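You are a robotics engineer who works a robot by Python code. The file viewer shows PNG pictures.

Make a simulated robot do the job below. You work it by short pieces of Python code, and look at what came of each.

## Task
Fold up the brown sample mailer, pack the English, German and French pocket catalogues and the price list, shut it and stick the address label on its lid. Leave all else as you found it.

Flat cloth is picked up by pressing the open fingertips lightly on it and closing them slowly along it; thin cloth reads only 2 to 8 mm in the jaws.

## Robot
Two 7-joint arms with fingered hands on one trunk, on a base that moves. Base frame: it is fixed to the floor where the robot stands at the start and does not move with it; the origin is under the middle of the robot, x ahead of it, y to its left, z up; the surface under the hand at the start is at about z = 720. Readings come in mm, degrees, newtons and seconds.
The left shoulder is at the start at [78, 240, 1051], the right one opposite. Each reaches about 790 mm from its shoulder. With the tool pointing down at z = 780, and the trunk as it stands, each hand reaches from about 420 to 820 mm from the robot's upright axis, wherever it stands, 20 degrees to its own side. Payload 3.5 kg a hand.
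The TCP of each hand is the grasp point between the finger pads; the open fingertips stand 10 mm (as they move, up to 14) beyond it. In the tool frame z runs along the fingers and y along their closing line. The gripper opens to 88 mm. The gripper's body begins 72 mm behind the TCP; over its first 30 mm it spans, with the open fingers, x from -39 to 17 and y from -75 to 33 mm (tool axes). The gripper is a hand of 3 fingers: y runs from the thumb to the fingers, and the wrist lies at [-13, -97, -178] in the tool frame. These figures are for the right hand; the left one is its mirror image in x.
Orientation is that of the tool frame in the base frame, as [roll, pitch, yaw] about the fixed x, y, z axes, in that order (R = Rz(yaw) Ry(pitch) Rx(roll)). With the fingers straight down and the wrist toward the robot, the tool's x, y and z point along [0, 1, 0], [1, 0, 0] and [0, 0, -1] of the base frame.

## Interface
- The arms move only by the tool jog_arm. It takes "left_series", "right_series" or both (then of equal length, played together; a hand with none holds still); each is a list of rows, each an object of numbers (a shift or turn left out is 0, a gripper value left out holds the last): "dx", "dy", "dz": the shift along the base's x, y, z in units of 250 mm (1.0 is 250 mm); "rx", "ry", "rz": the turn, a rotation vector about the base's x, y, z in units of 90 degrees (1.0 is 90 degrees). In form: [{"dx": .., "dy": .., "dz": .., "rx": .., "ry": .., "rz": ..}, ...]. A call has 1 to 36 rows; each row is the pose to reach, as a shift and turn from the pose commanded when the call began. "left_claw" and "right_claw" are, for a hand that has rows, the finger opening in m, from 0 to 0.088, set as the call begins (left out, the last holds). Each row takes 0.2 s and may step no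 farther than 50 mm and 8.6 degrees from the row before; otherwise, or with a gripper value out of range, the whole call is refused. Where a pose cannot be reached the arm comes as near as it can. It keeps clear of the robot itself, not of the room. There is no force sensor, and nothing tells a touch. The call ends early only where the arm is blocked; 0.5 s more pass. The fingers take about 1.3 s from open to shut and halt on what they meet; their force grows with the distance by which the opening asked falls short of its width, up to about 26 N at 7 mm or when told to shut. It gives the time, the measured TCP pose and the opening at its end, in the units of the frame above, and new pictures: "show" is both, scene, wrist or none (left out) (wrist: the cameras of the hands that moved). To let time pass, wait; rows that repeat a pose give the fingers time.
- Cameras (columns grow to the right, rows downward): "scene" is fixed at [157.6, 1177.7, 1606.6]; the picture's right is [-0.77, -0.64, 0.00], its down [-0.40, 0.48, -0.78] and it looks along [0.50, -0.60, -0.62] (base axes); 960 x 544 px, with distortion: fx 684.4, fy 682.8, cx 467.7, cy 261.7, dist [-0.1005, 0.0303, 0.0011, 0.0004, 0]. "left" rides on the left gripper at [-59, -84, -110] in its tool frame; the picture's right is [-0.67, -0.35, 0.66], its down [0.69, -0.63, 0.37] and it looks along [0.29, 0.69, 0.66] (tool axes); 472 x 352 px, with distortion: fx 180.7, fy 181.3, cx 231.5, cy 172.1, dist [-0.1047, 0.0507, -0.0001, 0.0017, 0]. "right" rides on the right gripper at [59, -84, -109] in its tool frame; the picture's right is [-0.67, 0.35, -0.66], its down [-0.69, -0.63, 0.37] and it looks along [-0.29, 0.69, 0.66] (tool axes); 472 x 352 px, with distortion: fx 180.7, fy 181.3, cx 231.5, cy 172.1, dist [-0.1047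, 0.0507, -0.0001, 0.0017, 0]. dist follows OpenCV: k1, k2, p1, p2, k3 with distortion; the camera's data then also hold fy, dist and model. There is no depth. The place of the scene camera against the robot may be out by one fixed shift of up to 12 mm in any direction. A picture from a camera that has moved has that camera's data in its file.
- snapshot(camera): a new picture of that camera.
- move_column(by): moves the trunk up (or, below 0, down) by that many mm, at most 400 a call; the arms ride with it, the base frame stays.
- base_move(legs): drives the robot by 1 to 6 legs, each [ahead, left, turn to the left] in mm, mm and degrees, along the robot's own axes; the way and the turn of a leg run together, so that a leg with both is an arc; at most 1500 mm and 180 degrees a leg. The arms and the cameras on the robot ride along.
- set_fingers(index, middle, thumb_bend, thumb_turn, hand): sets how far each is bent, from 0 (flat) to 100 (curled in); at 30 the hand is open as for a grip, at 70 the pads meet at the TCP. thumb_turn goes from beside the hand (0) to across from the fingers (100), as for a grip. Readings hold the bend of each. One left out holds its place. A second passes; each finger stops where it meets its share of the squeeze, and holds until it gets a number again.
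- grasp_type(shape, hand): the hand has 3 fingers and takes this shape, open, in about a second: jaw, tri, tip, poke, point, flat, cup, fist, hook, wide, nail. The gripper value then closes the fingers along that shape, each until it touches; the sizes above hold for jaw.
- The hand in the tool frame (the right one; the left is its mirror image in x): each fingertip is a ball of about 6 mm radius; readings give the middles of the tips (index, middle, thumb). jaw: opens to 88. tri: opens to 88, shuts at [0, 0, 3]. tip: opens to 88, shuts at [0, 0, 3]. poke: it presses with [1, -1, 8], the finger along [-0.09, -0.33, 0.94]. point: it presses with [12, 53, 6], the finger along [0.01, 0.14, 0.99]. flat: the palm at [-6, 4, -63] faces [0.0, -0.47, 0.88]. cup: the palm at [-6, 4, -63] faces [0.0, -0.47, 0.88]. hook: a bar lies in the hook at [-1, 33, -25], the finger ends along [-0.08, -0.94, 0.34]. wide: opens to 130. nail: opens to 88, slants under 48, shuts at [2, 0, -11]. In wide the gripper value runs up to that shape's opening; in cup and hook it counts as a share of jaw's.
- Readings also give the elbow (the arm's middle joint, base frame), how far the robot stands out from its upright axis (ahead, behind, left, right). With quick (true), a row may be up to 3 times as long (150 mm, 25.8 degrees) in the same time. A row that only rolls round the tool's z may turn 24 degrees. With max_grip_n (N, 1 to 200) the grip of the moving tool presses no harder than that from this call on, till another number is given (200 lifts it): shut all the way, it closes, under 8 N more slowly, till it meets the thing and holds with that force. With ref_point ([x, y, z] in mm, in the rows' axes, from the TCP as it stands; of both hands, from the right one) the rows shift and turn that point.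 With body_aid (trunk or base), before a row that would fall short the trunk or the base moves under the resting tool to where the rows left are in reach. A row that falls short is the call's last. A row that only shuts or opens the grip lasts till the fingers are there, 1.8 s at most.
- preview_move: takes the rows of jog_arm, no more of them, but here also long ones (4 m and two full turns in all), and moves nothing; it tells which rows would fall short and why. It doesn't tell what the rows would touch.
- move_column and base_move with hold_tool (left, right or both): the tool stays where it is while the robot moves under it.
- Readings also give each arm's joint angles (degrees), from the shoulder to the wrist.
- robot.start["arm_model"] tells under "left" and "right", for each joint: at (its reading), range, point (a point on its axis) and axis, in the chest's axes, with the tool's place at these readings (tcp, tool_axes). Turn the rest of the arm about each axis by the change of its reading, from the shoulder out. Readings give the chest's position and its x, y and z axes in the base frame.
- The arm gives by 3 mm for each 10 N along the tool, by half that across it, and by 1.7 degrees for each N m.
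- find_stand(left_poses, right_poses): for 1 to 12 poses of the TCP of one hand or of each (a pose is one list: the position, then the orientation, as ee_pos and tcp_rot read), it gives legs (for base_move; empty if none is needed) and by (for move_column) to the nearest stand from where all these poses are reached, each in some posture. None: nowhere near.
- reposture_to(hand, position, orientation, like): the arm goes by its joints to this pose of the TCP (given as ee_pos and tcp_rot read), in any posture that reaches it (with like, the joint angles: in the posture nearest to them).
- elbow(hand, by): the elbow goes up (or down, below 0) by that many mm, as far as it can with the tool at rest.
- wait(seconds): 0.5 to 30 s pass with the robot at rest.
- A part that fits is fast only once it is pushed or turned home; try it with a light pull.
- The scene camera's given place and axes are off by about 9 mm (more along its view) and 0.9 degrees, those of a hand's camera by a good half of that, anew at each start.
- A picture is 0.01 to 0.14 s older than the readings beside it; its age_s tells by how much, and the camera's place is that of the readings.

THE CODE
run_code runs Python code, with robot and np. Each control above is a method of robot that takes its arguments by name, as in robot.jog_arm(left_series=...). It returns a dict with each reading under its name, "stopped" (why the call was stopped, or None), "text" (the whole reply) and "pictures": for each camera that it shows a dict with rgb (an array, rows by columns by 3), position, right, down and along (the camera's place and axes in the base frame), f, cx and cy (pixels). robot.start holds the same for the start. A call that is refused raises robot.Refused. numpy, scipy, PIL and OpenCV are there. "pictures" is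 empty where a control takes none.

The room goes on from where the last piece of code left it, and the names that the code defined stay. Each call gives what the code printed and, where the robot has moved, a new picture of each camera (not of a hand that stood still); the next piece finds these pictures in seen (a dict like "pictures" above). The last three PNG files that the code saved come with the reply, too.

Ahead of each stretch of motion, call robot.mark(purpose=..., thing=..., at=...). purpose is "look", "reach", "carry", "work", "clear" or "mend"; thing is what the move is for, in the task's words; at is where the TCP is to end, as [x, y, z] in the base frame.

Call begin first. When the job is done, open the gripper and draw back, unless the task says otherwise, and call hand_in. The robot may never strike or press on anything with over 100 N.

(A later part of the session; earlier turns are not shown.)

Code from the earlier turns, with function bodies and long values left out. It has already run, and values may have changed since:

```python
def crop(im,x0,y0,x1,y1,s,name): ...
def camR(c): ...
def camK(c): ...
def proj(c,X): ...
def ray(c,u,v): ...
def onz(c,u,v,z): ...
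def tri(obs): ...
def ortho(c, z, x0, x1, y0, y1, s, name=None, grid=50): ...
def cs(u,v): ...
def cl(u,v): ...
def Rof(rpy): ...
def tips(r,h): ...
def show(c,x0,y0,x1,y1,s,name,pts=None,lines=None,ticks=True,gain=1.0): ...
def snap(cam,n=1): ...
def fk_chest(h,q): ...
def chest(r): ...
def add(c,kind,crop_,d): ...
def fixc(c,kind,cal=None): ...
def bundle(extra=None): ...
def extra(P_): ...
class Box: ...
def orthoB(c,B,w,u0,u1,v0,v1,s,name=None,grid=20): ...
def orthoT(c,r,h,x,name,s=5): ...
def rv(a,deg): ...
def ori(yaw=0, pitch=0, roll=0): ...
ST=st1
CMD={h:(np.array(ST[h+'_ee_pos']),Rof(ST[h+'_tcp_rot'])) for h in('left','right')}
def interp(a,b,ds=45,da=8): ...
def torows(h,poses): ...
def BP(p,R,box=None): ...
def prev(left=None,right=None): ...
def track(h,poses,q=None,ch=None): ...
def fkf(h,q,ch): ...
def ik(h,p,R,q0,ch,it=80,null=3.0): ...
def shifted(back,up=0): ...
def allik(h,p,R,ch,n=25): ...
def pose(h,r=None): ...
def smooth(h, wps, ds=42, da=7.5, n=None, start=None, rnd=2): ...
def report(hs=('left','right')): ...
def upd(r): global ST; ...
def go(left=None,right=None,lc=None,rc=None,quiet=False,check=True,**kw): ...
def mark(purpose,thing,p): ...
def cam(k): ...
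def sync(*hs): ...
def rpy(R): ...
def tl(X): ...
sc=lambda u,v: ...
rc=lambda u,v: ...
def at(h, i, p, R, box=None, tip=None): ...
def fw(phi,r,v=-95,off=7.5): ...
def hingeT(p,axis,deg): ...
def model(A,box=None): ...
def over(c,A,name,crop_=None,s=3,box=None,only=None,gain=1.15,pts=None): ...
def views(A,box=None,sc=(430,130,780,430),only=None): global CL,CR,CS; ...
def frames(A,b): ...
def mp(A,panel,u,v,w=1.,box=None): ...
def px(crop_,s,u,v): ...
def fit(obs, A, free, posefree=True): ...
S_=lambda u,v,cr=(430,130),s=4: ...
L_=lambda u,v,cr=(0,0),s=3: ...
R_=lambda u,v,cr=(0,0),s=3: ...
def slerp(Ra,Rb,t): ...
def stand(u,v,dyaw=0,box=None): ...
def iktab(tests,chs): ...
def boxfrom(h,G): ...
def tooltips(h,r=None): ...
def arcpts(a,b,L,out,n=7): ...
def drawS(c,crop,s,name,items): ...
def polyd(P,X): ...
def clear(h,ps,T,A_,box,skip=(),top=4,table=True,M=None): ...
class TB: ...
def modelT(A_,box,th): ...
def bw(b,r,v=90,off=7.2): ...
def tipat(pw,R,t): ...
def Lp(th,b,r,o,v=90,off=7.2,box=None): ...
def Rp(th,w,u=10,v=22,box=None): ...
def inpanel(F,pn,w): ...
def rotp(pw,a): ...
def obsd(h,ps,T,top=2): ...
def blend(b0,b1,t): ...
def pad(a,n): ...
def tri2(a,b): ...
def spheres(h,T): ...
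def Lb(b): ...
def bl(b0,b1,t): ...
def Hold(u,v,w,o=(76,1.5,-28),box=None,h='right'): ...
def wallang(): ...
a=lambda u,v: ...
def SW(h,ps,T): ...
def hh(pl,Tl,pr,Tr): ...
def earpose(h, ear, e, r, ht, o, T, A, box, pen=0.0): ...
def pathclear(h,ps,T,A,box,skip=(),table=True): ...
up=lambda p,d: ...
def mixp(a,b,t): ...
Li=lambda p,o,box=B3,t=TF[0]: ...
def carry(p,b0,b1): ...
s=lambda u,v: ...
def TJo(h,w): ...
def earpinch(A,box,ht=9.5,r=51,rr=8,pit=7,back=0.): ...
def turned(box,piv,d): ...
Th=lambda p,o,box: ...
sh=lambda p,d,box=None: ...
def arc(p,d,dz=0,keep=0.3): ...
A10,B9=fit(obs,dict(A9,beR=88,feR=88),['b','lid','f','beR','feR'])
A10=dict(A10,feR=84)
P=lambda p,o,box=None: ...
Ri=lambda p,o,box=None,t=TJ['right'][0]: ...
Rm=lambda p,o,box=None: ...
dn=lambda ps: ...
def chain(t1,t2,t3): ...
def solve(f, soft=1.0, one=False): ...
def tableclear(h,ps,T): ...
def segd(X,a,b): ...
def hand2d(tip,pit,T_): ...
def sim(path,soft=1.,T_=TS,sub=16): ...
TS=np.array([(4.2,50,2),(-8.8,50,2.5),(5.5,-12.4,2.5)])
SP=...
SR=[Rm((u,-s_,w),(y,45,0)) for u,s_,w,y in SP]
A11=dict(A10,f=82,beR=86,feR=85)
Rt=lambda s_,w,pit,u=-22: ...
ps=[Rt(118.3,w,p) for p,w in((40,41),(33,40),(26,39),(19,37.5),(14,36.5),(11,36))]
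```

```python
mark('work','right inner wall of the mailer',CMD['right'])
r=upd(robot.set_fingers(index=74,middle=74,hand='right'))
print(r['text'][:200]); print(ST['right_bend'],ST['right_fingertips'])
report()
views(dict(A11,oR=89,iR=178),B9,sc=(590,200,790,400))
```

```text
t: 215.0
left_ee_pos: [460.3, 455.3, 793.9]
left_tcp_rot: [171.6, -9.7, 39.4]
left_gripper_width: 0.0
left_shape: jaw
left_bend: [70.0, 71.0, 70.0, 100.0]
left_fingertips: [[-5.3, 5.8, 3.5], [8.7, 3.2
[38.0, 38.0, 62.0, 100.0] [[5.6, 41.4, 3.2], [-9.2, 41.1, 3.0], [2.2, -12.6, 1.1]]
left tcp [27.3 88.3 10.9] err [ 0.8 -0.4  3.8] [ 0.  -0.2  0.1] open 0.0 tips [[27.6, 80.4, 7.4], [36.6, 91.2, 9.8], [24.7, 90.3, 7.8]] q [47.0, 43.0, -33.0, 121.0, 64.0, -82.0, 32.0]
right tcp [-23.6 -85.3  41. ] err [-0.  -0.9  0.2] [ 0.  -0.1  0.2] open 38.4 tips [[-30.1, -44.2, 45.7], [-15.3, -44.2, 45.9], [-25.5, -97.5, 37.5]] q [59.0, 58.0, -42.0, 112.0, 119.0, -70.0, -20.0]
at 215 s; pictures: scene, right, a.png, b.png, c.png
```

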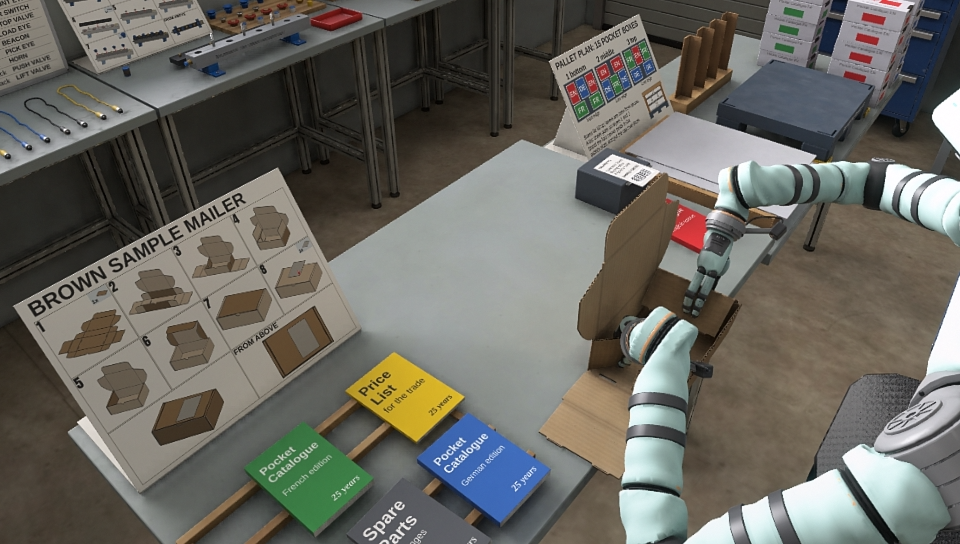

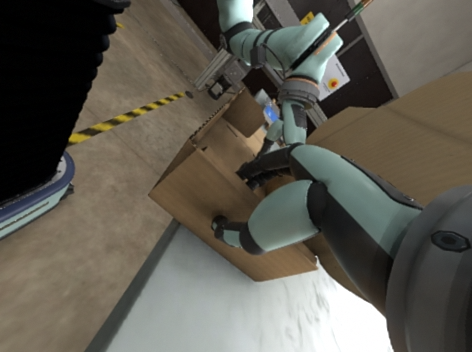

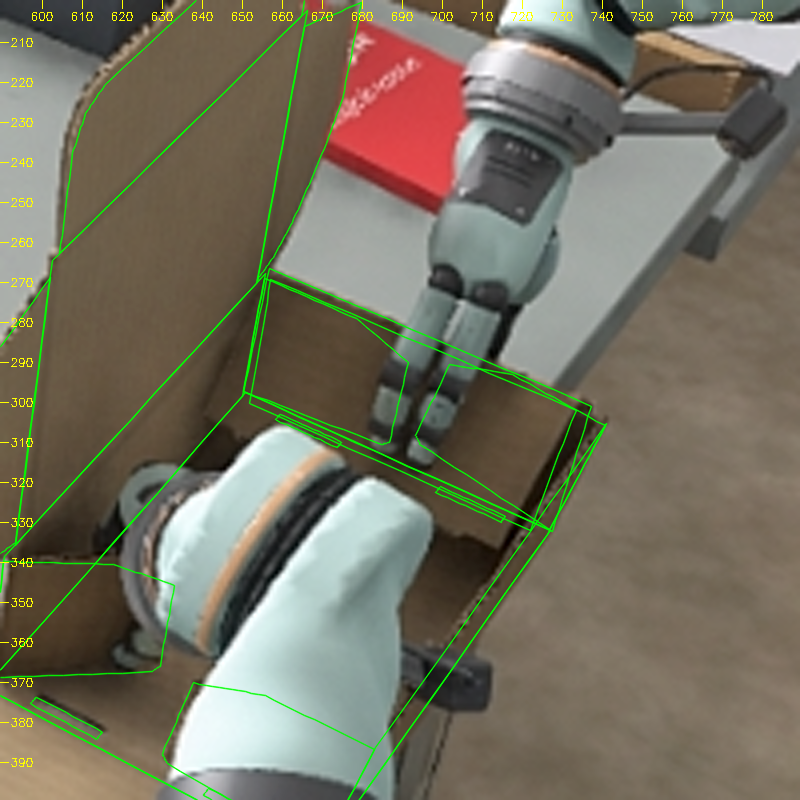

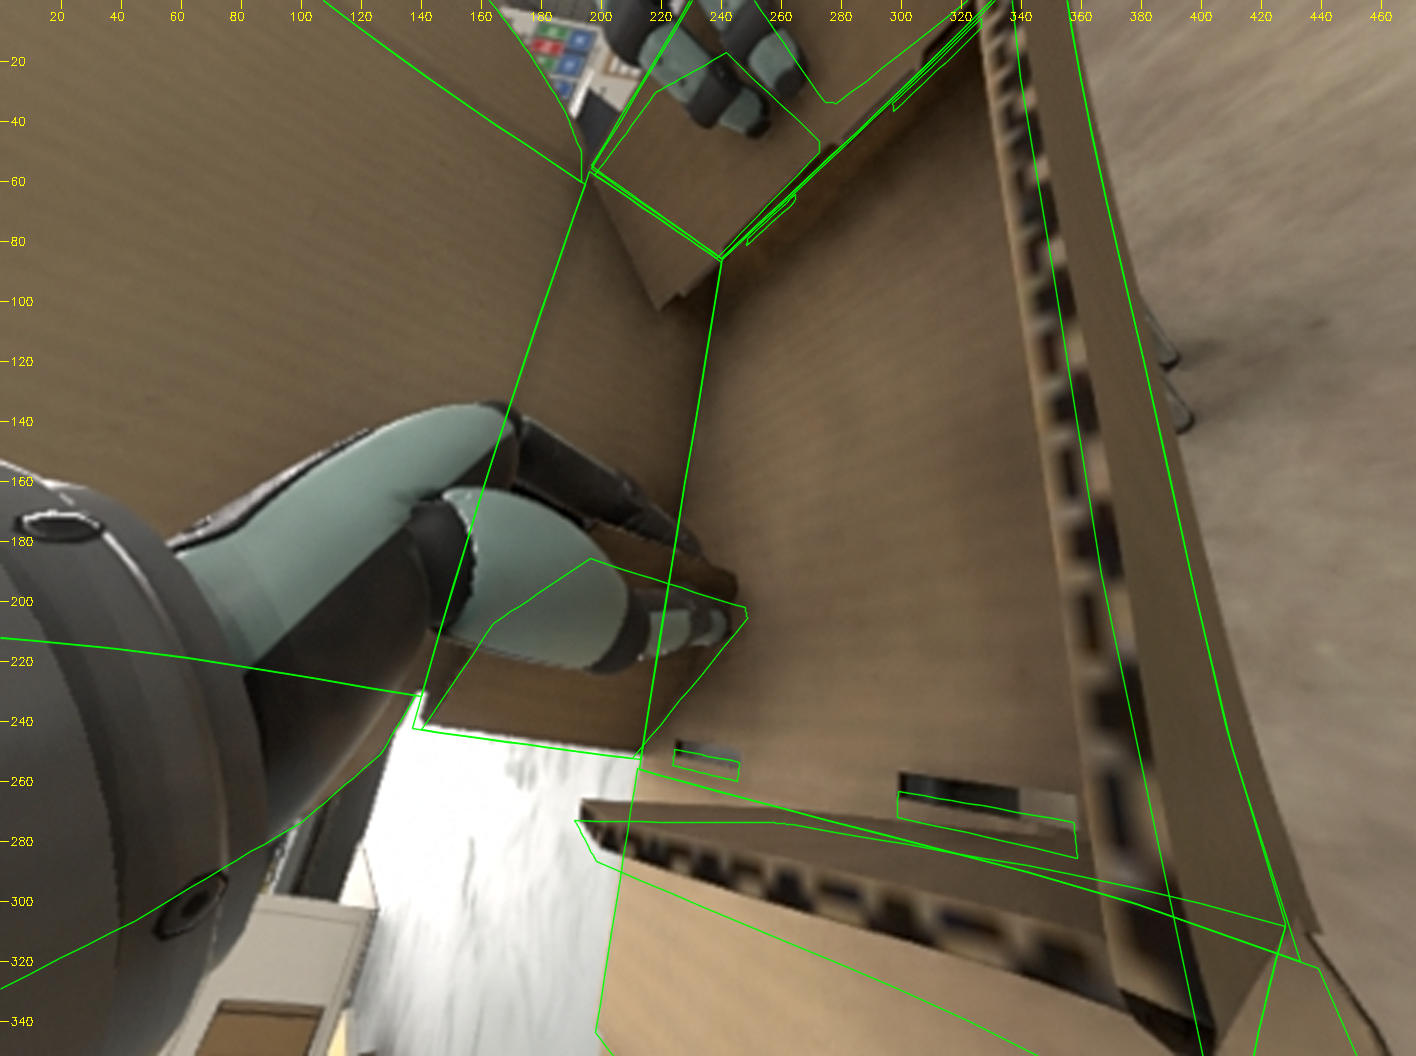

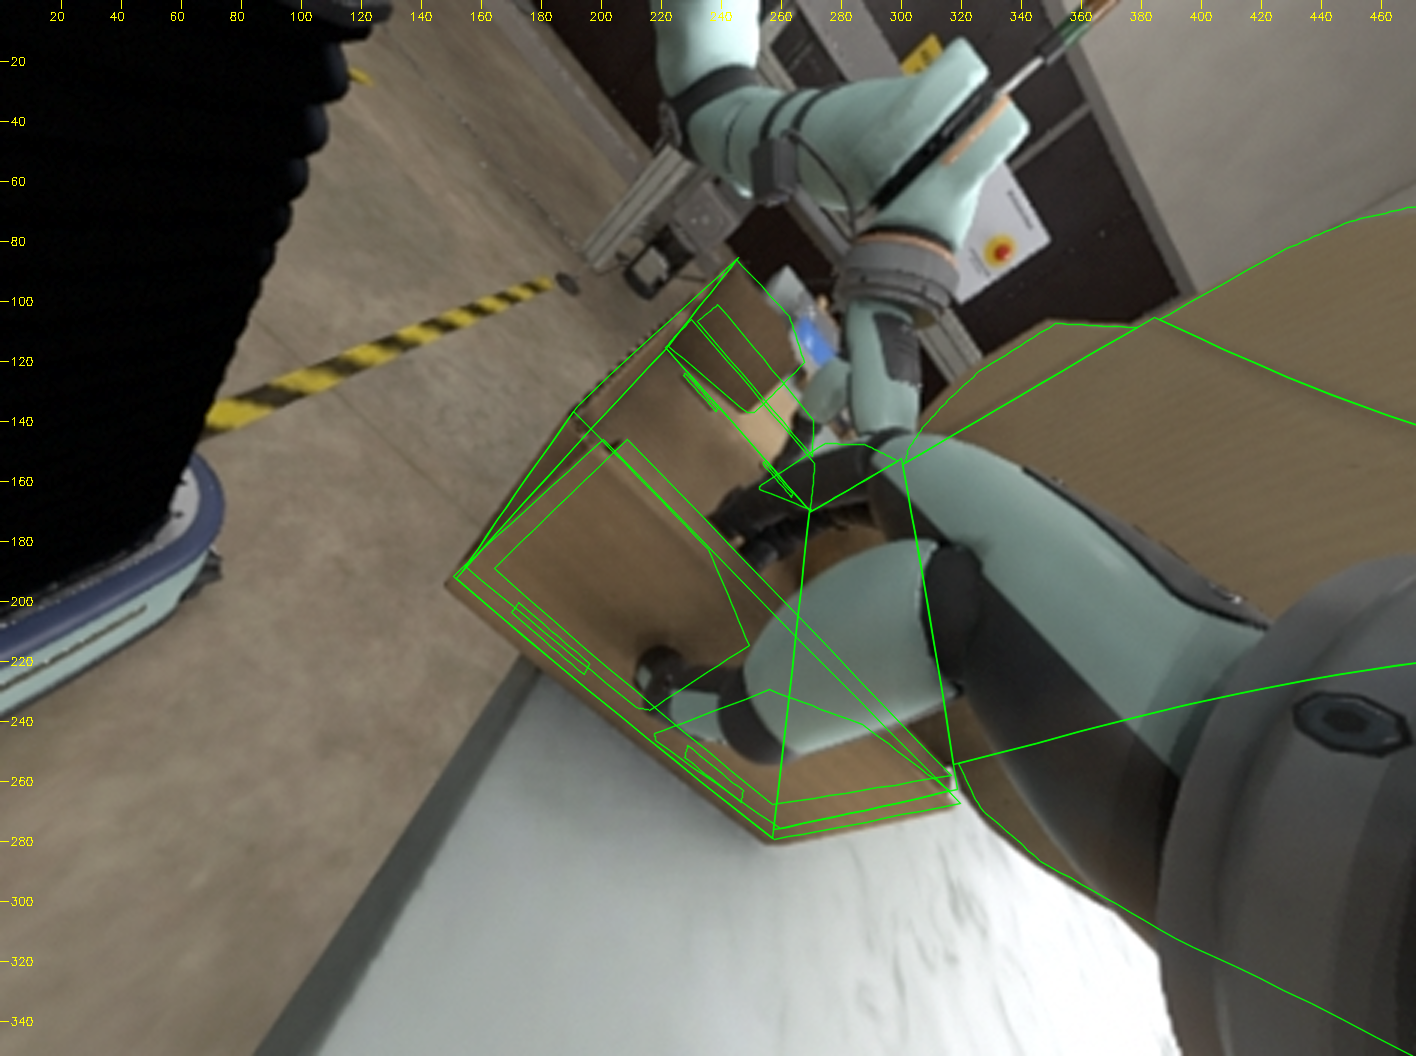

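```python
r=upd(robot.wait(seconds=2.5))
print(ST['right_bend'],ST['right_fingertips'])
report()
views(dict(A11,oR=89,iR=165),B9,sc=(590,200,790,400),only=('iR','oR','sR1','sR-1'))
```

```text
[39.0, 41.0, 62.0, 100.0] [[4.9, 40.2, 3.2], [-9.5, 39.5, 3.1], [2.2, -12.6, 1.1]]
left tcp [27.3 88.3 10.9] err [ 0.8 -0.4  3.8] [ 0.  -0.2  0.1] open 0.0 tips [[27.6, 80.4, 7.4], [36.6, 91.2, 9.8], [24.7, 90.3, 7.8]] q [47.0, 43.0, -33.0, 121.0, 64.0, -82.0, 32.0]
right tcp [-23.6 -85.4  41. ] err [-0.  -1.   0.2] [ 0.  -0.1  0.2] open 37.0 tips [[-29.3, -45.4, 45.5], [-14.9, -45.8, 45.5], [-25.5, -97.6, 37.5]] q [59.0, 58.0, -42.0, 112.0, 119.0, -70.0, -20.0]
at 218 s; pictures: scene, a.png, b.png, c.png
```

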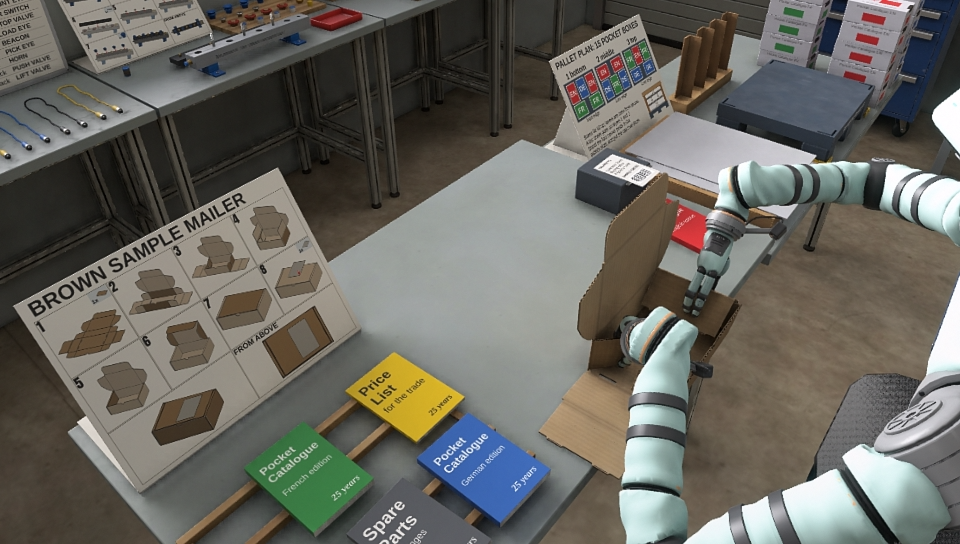

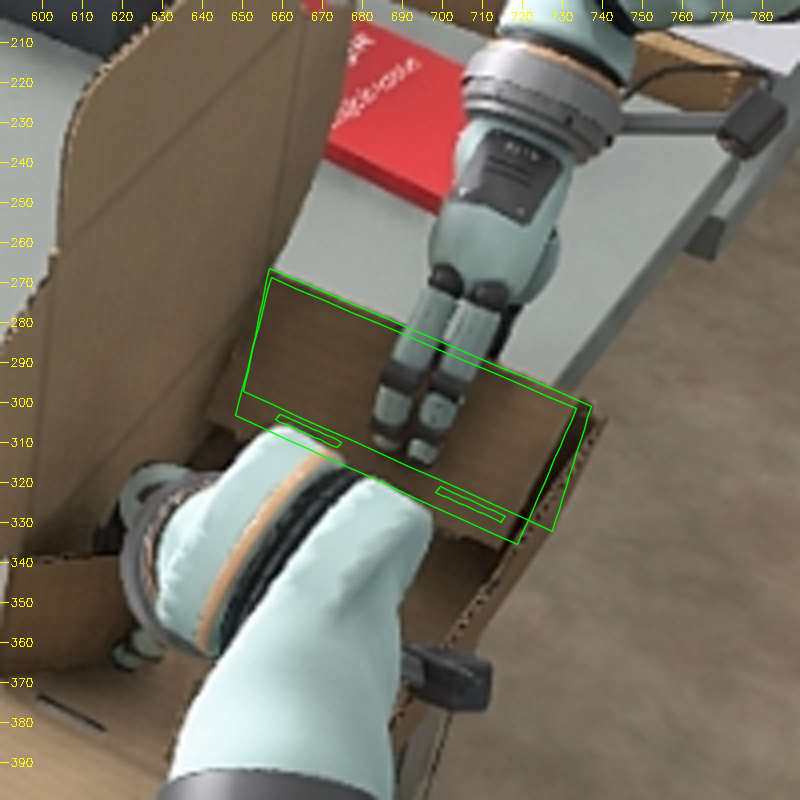

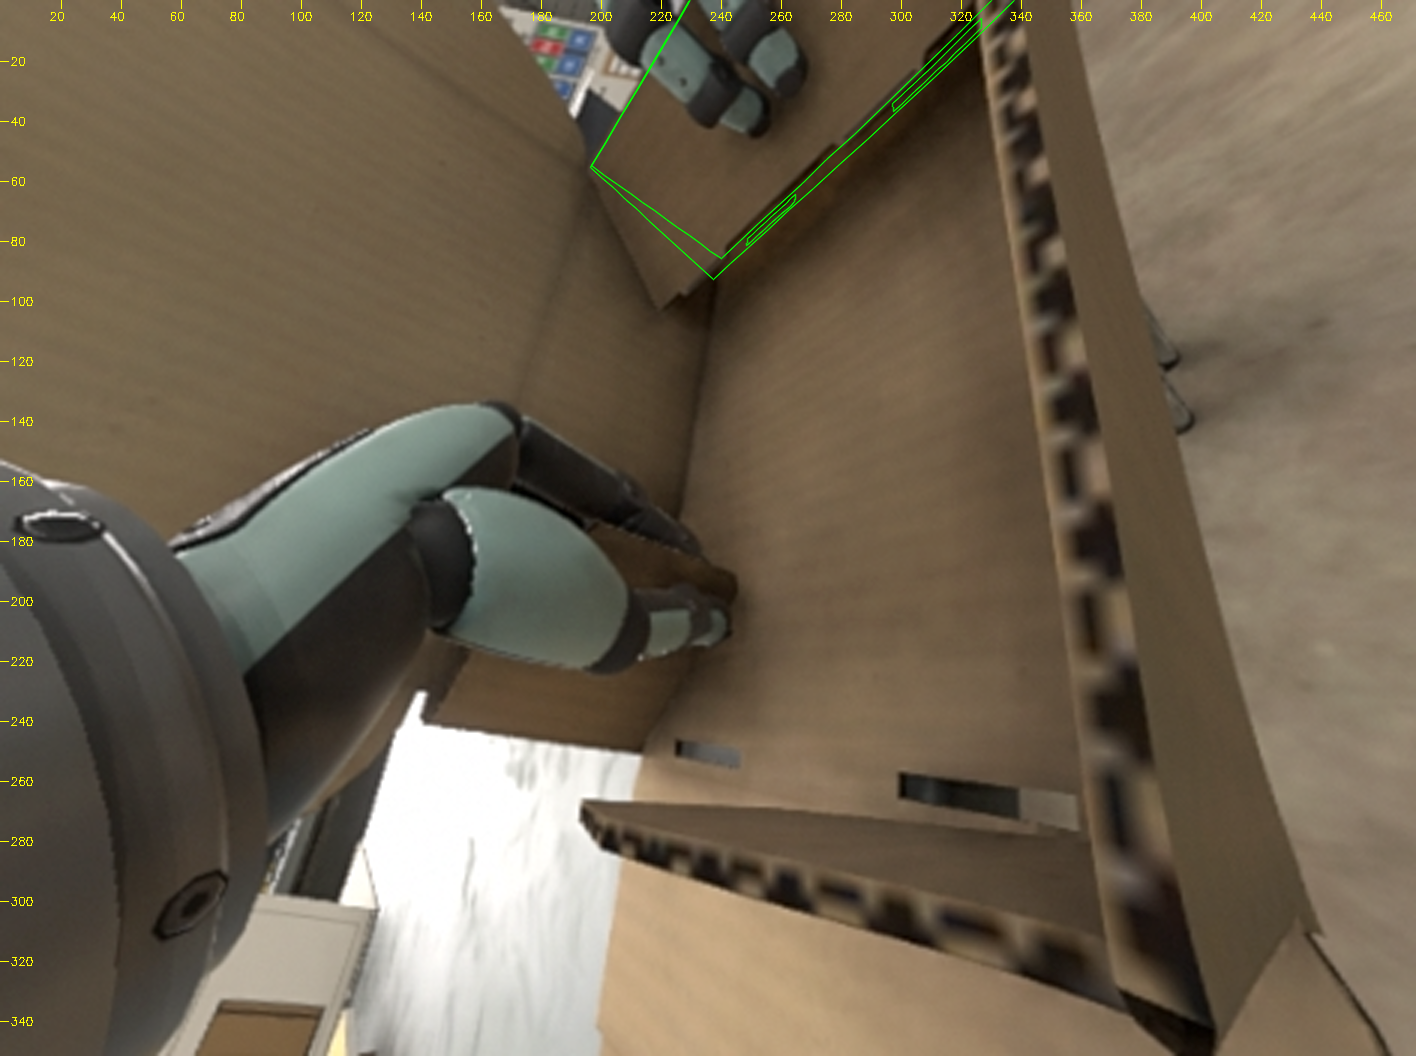

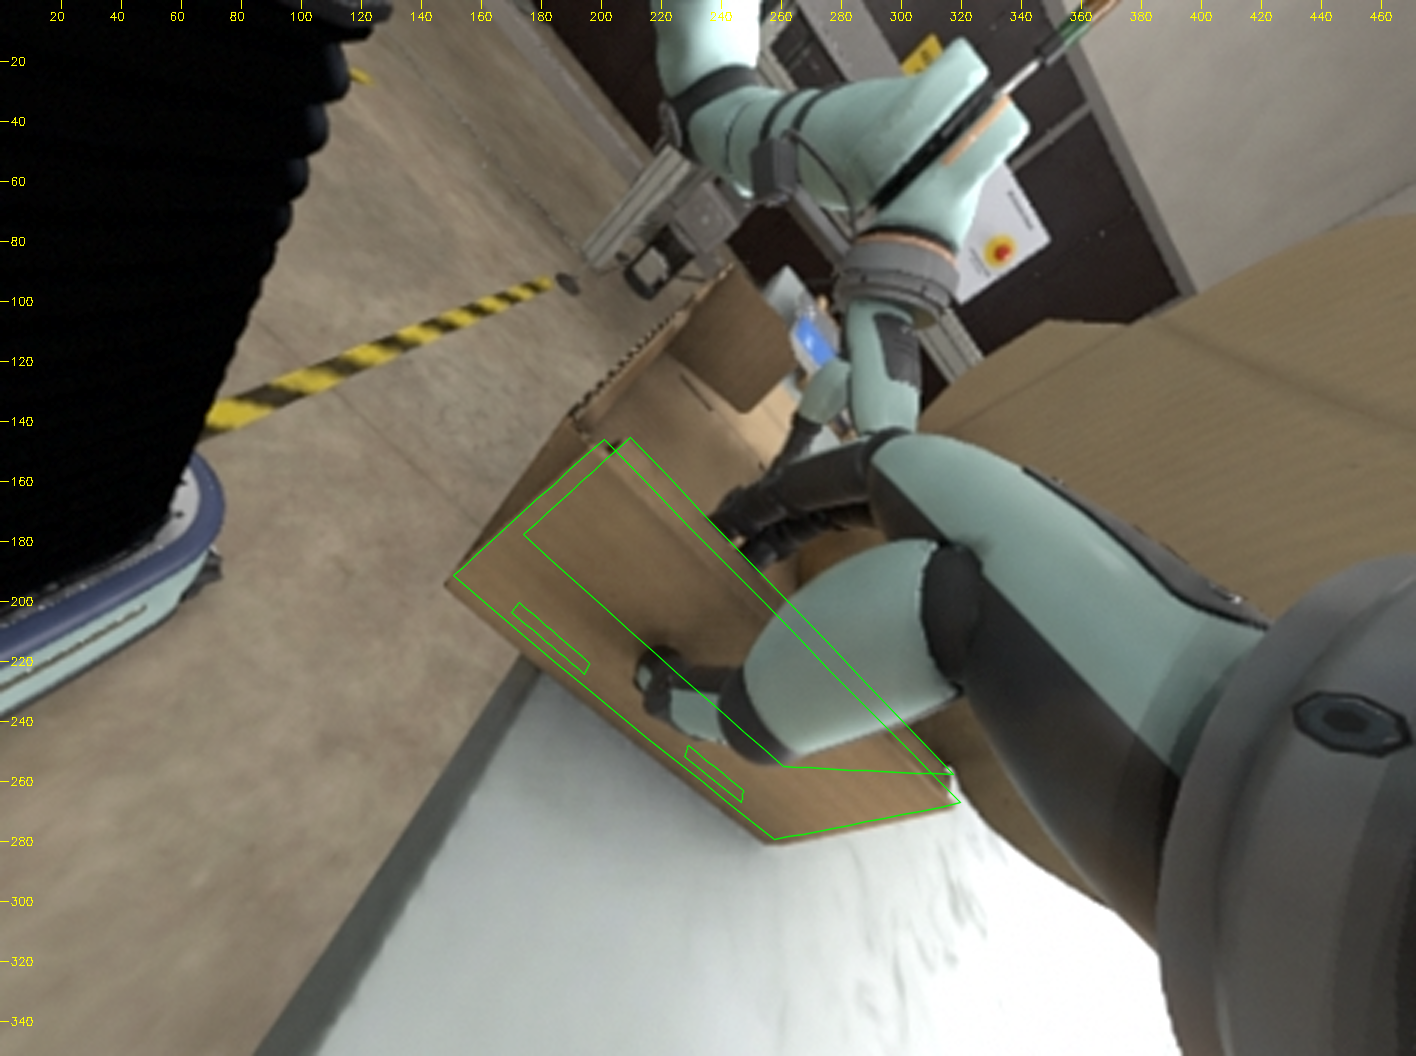

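```python
ps=[Rt(s_,w,p) for s_,w,p in((118.3,35,9.5),(118.5,33.5,7),(118.8,32,4.5),(119,30.5,2.5),(119.3,29.5,1),(119.5,29,0),(119.5,29,0))]
mark('work','right inner wall of the mailer',ps[-1])
r=go(right=ps,rc=0,max_grip_n=200)
print(ST['right_bend'],ST['right_fingertips'])
report(['left'])
views(dict(A11,oR=89,iR=178),B9,sc=(590,200,790,400),only=('iR','oR','sR1','sR-1'))
```

```text
right tcp [-24.5 -89.5  34. ] err [-1.  -4.6  2.5] [ 0.1 -0.2  0.1] open 21.5 tips [[-30.1, -71.8, 31.6], [-16.2, -70.3, 33.7], [-26.6, -91.6, 34.5]] q [67.0, 58.0, -49.0, 112.0, 114.0, -76.0, -9.0]
[60.0, 60.0, 77.0, 100.0] [[5.3, 17.8, 2.4], [-8.7, 19.0, 0.4], [2.1, -2.1, -0.5]]
left tcp [27.3 90.2 12.2] err [0.8 1.5 5.1] [ 0.3 -0.2  0.3] open 0.0 tips [[27.1, 82.4, 8.9], [36.6, 93.2, 11.1], [25.2, 94.3, 8.9]] q [47.0, 43.0, -33.0, 121.0, 64.0, -82.0, 32.0]
at 219 s; pictures: scene, right, a.png, b.png, c.png
```

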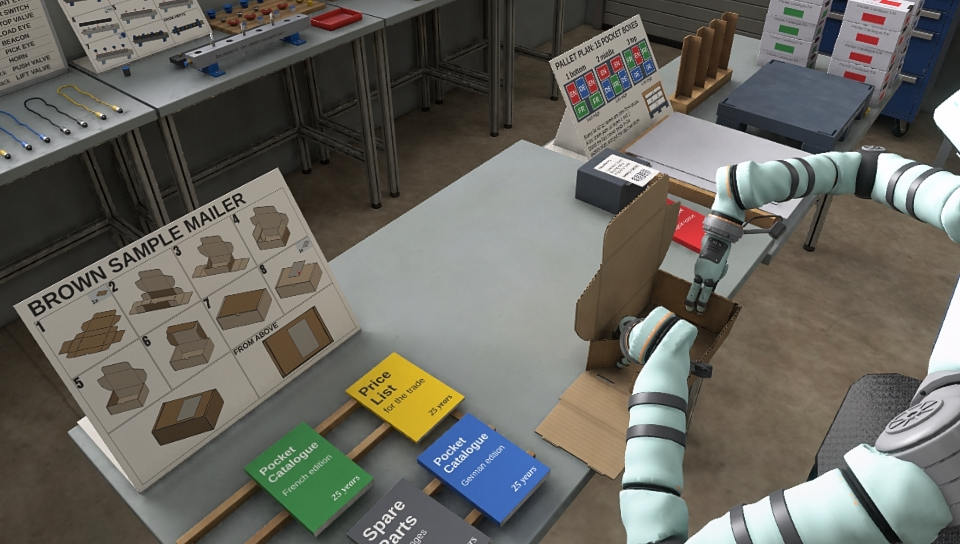

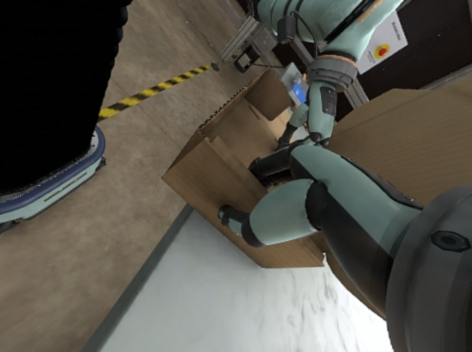

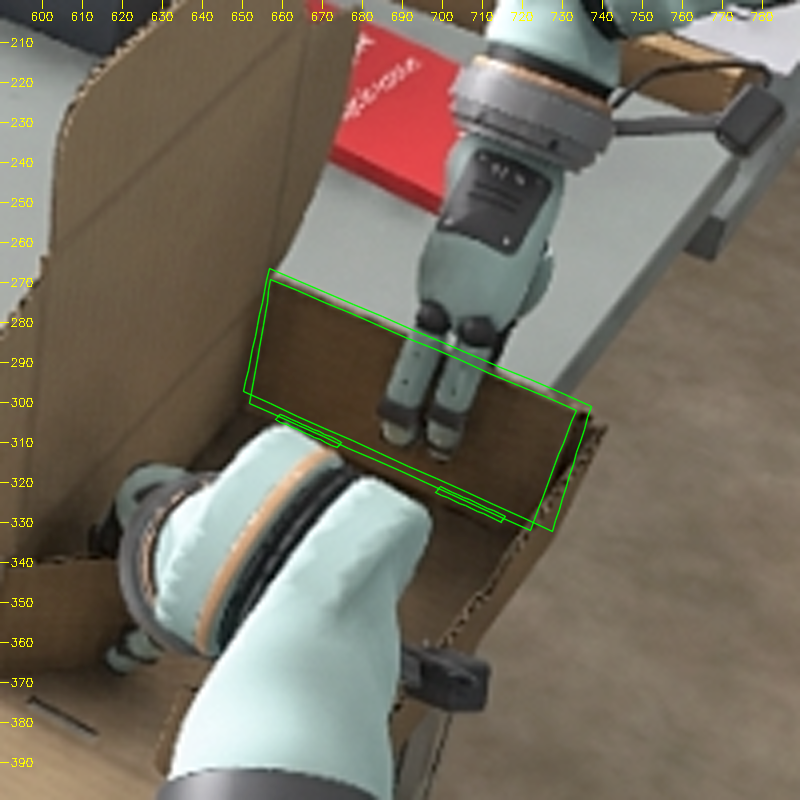

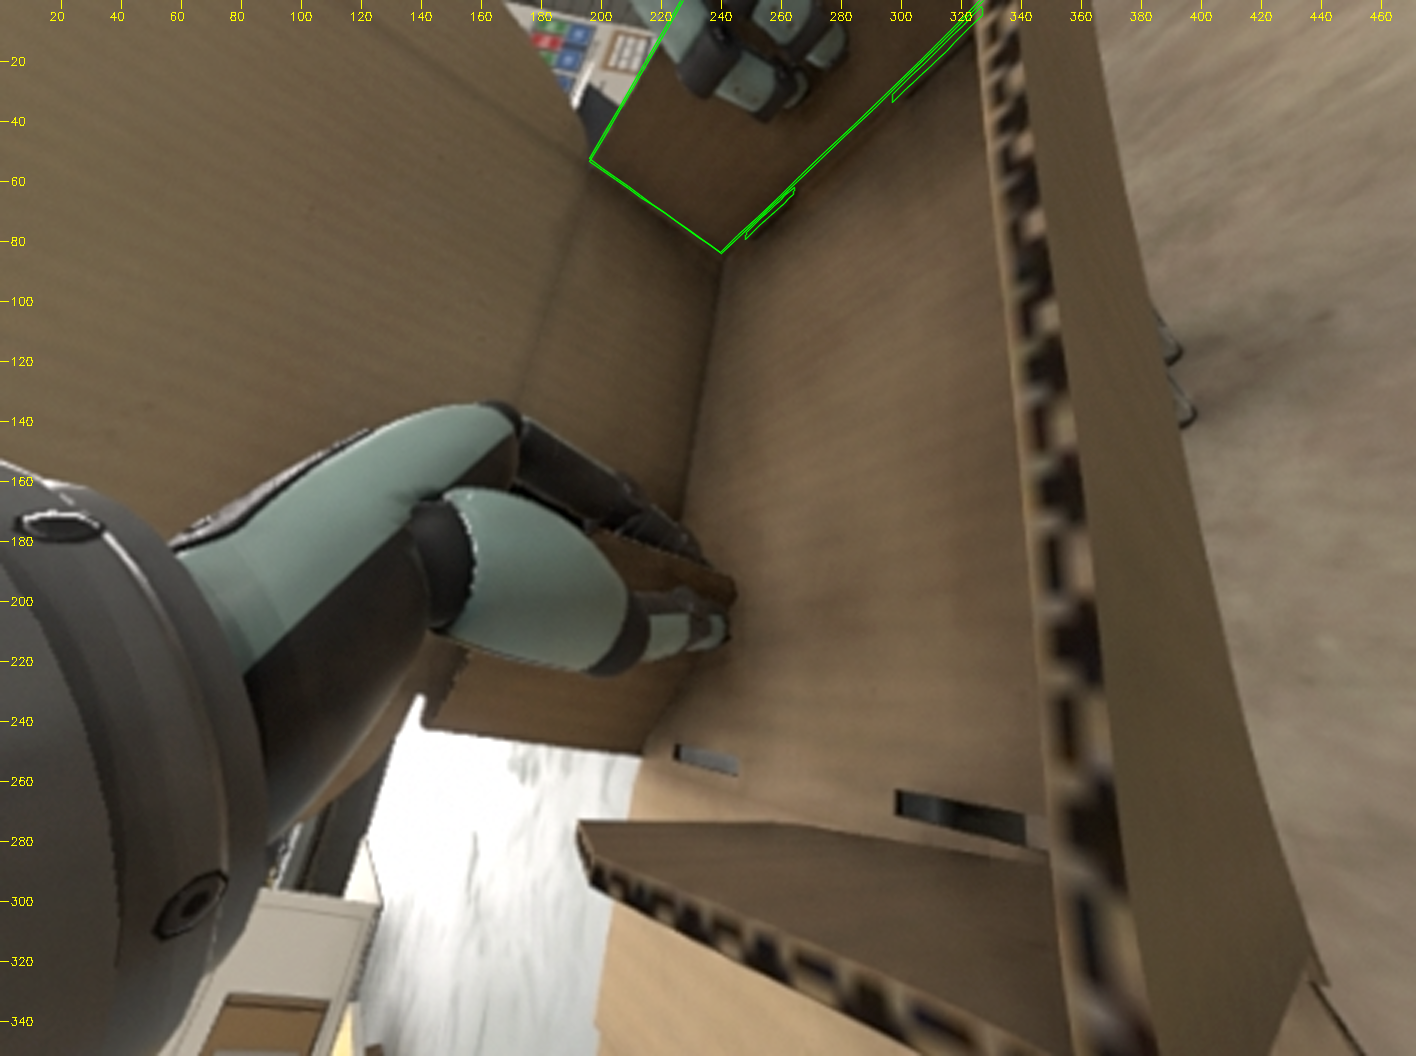

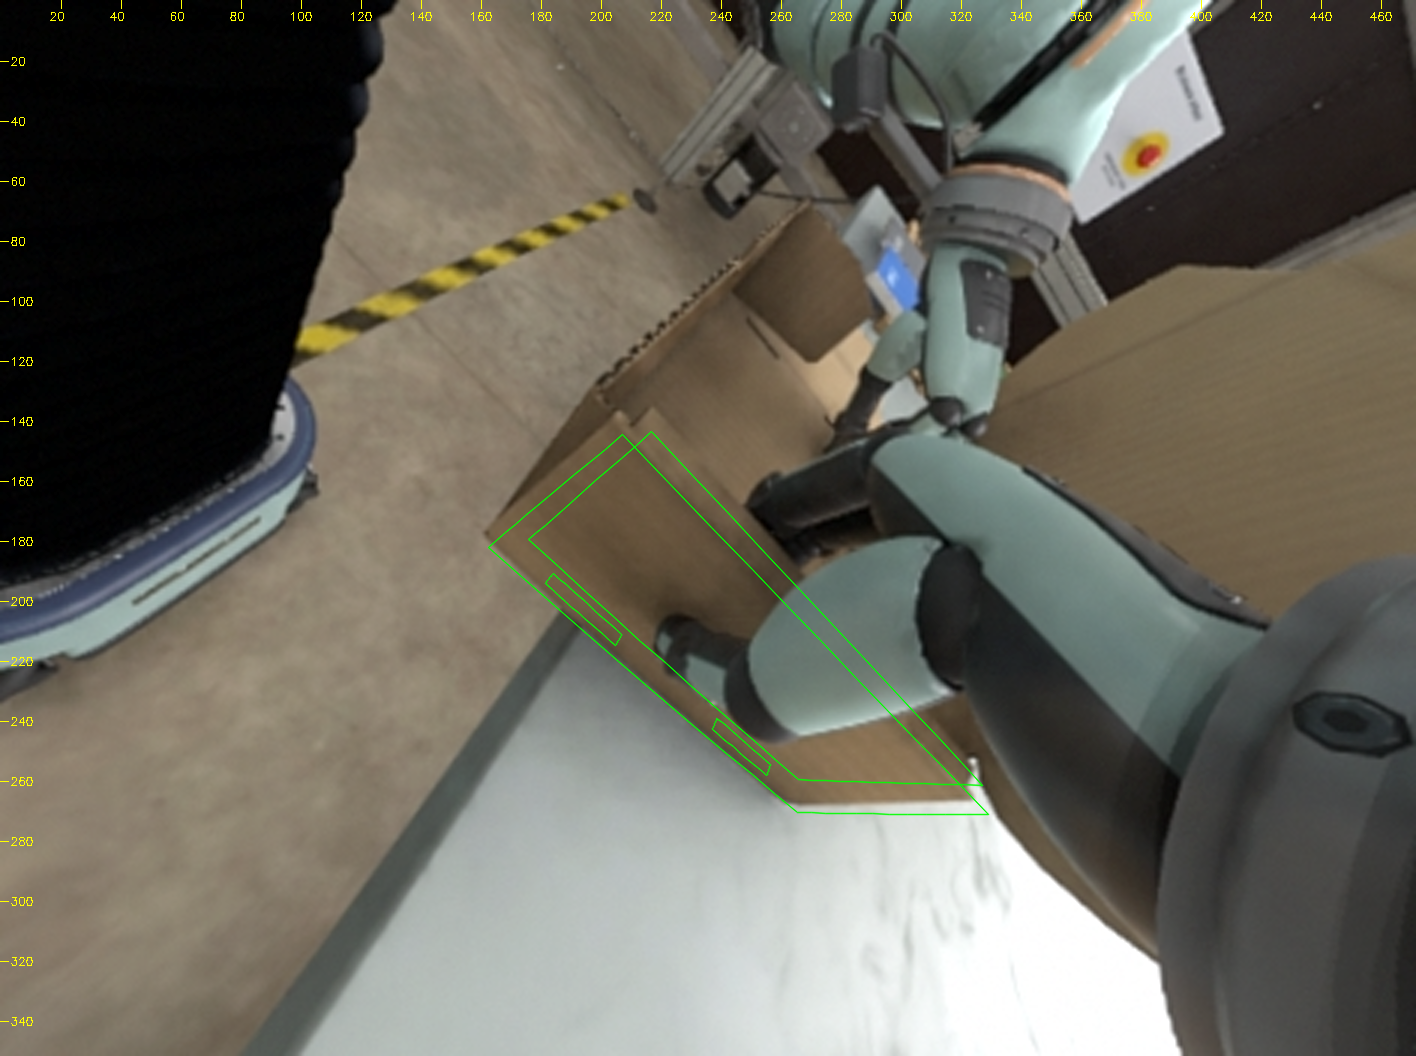

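```python
print(r['text'][:1500])
CS=cam('scene');CL=cam('left')
show(CS,640,255,750,345,10,'a.png',gain=2.0)
show(CL,180,0,350,110,7,'b.png',gain=2.2)
```

```text
t: 219.3
left_ee_pos: [460.3, 457.2, 795.2]
left_tcp_rot: [171.8, -9.9, 39.5]
left_gripper_width: 0.0
left_shape: jaw
left_bend: [70.0, 71.0, 70.0, 100.0]
left_fingertips: [[-5.6, 5.5, 3.2], [8.7, 3.2, 3.1], [0.4, -4.9, 2.8]]
left_joint angles: [46.6, 42.9, -33.1, 120.9, 64.5, -82.1, 31.7]
left_elbow: [223.6, 772.6, 864.2]
right_ee_pos: [408.5, 277.5, 817.0]
right_tcp_rot: [179.9, 0.2, -178.9]
right_gripper_width: 21.5
right_shape: jaw
right_bend: [60.0, 60.0, 77.0, 100.0]
right_fingertips: [[5.3, 17.8, 2.4], [-8.7, 19.0, 0.4], [2.1, -2.1, -0.5]]
right_joint angles: [66.7, 57.5, -49.4, 112.4, 114.4, -76.0, -8.9]
right_elbow: [273.0, -61.7, 969.7]
right joints allow a turn about the tool's z of: [110.0, -90.0]
trunk travel left (down, up): [-138.0, 317.0]
robot x, y, heading: [-55.0, 366.3, 0.0]
stands out: [547.0, 260.0, 475.0, 501.0]
chest position: [-5.2, 369.5, 1052.8]
chest axes: [[0.9651, 0.0002, -0.262], [0.0001, 1.0, 0.0012], [0.262, -0.0011, 0.9651]]
at 219 s; pictures: a.png, b.png
```

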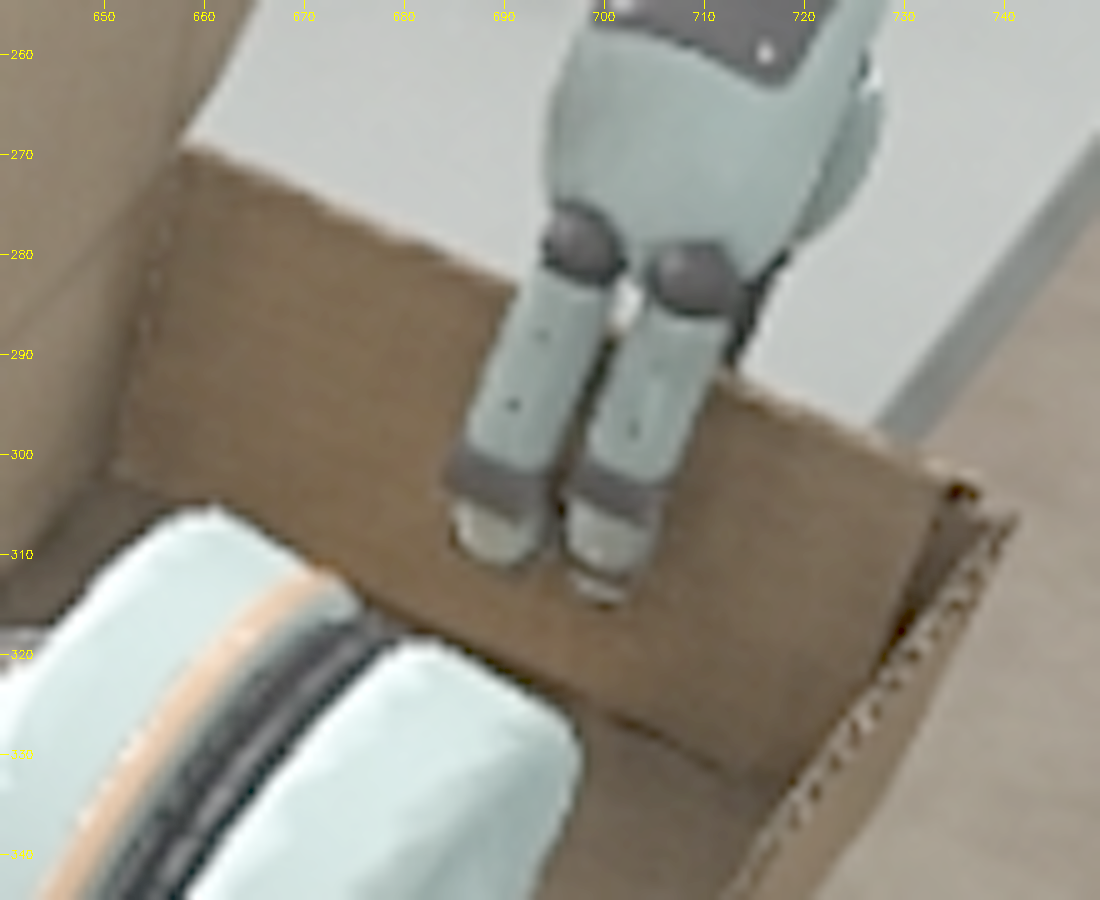

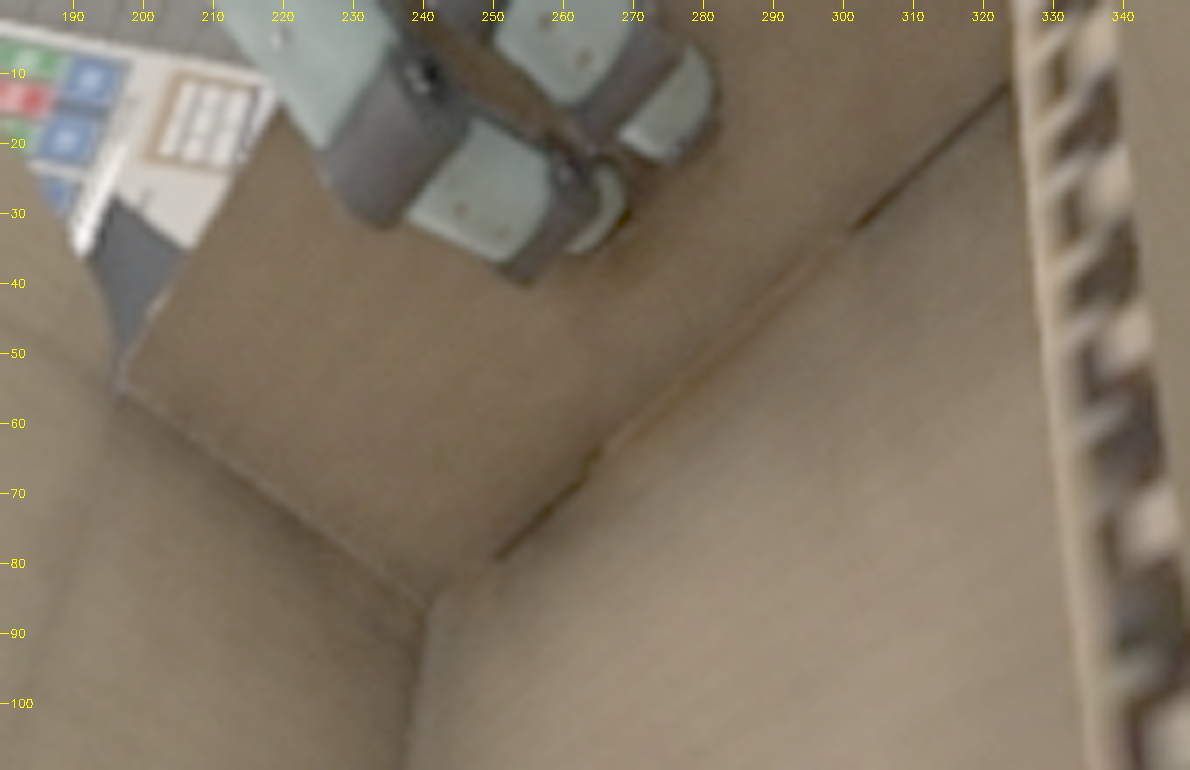

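```python
c=CMD['right']; sh=lambda p,d,box=None:(p[0]+(box or B9).R@np.array(d,float),p[1])
ps=[sh(c,(0,-4,0)),sh(c,(0,-5,-2.5)),sh(c,(0,-5,-4.5)),sh(c,(0,-5,-4.5))]
mark('work','right inner wall of the mailer',ps[-1])
r=go(right=ps); print(ST['right_fingertips']); report(['left'])
CL=cam('left');show(CL,180,0,350,110,7,'a.png',gain=2.2)
mark('clear','right inner wall of the mailer',sh(c,(0,0,3)))
r=go(right=[sh(c,(0,-3,1)),sh(c,(0,0,3)),sh(c,(0,0,3))],rc=40); print(ST['right_fingertips']); report(['left'])
CL=cam('left');show(CL,180,0,350,110,7,'b.png',gain=2.2)
CS=cam('scene');show(CS,640,255,750,345,10,'c.png',gain=2.0)
```

```text
right tcp [-24.8 -91.2  32. ] err [-1.3 -1.3  5. ] [ 0.3 -0.3  0.2] open 21.8 tips [[-29.6, -72.6, 30.2], [-15.3, -70.6, 31.1], [-27.0, -90.3, 34.1]] q [66.0, 58.0, -49.0, 112.0, 115.0, -76.0, -10.0]
[[4.4, 18.7, 1.9], [-9.9, 20.4, 1.1], [2.2, 1.0, -2.1]]
left tcp [27.1 90.4 12.2] err [0.6 1.7 5.1] [ 0.2 -0.2  0.2] open 0.0 tips [[26.9, 82.6, 8.9], [36.4, 93.3, 11.1], [25.0, 94.5, 8.8]] q [47.0, 43.0, -33.0, 121.0, 64.0, -82.0, 32.0]
right tcp [-24.2 -86.   32.2] err [-0.7 -1.1 -2.3] [ 0.  -0.1  0.1] open 47.0 tips [[-29.4, -55.2, 29.4], [-15.4, -53.0, 28.7], [-24.1, -112.6, 29.4]] q [67.0, 58.0, -50.0, 112.0, 114.0, -76.0, -9.0]
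[[4.6, 30.9, 2.8], [-9.4, 32.8, 3.5], [0.4, -26.6, 2.8]]
left tcp [26.8 88.8 12.2] err [0.3 0.1 5.1] [ 0.1 -0.1  0.1] open 0.0 tips [[26.6, 81.0, 8.9], [36.1, 91.7, 11.1], [24.7, 92.9, 8.8]] q [47.0, 43.0, -33.0, 121.0, 64.0, -82.0, 32.0]
at 222 s; pictures: scene, right, a.png, b.png, c.png
```

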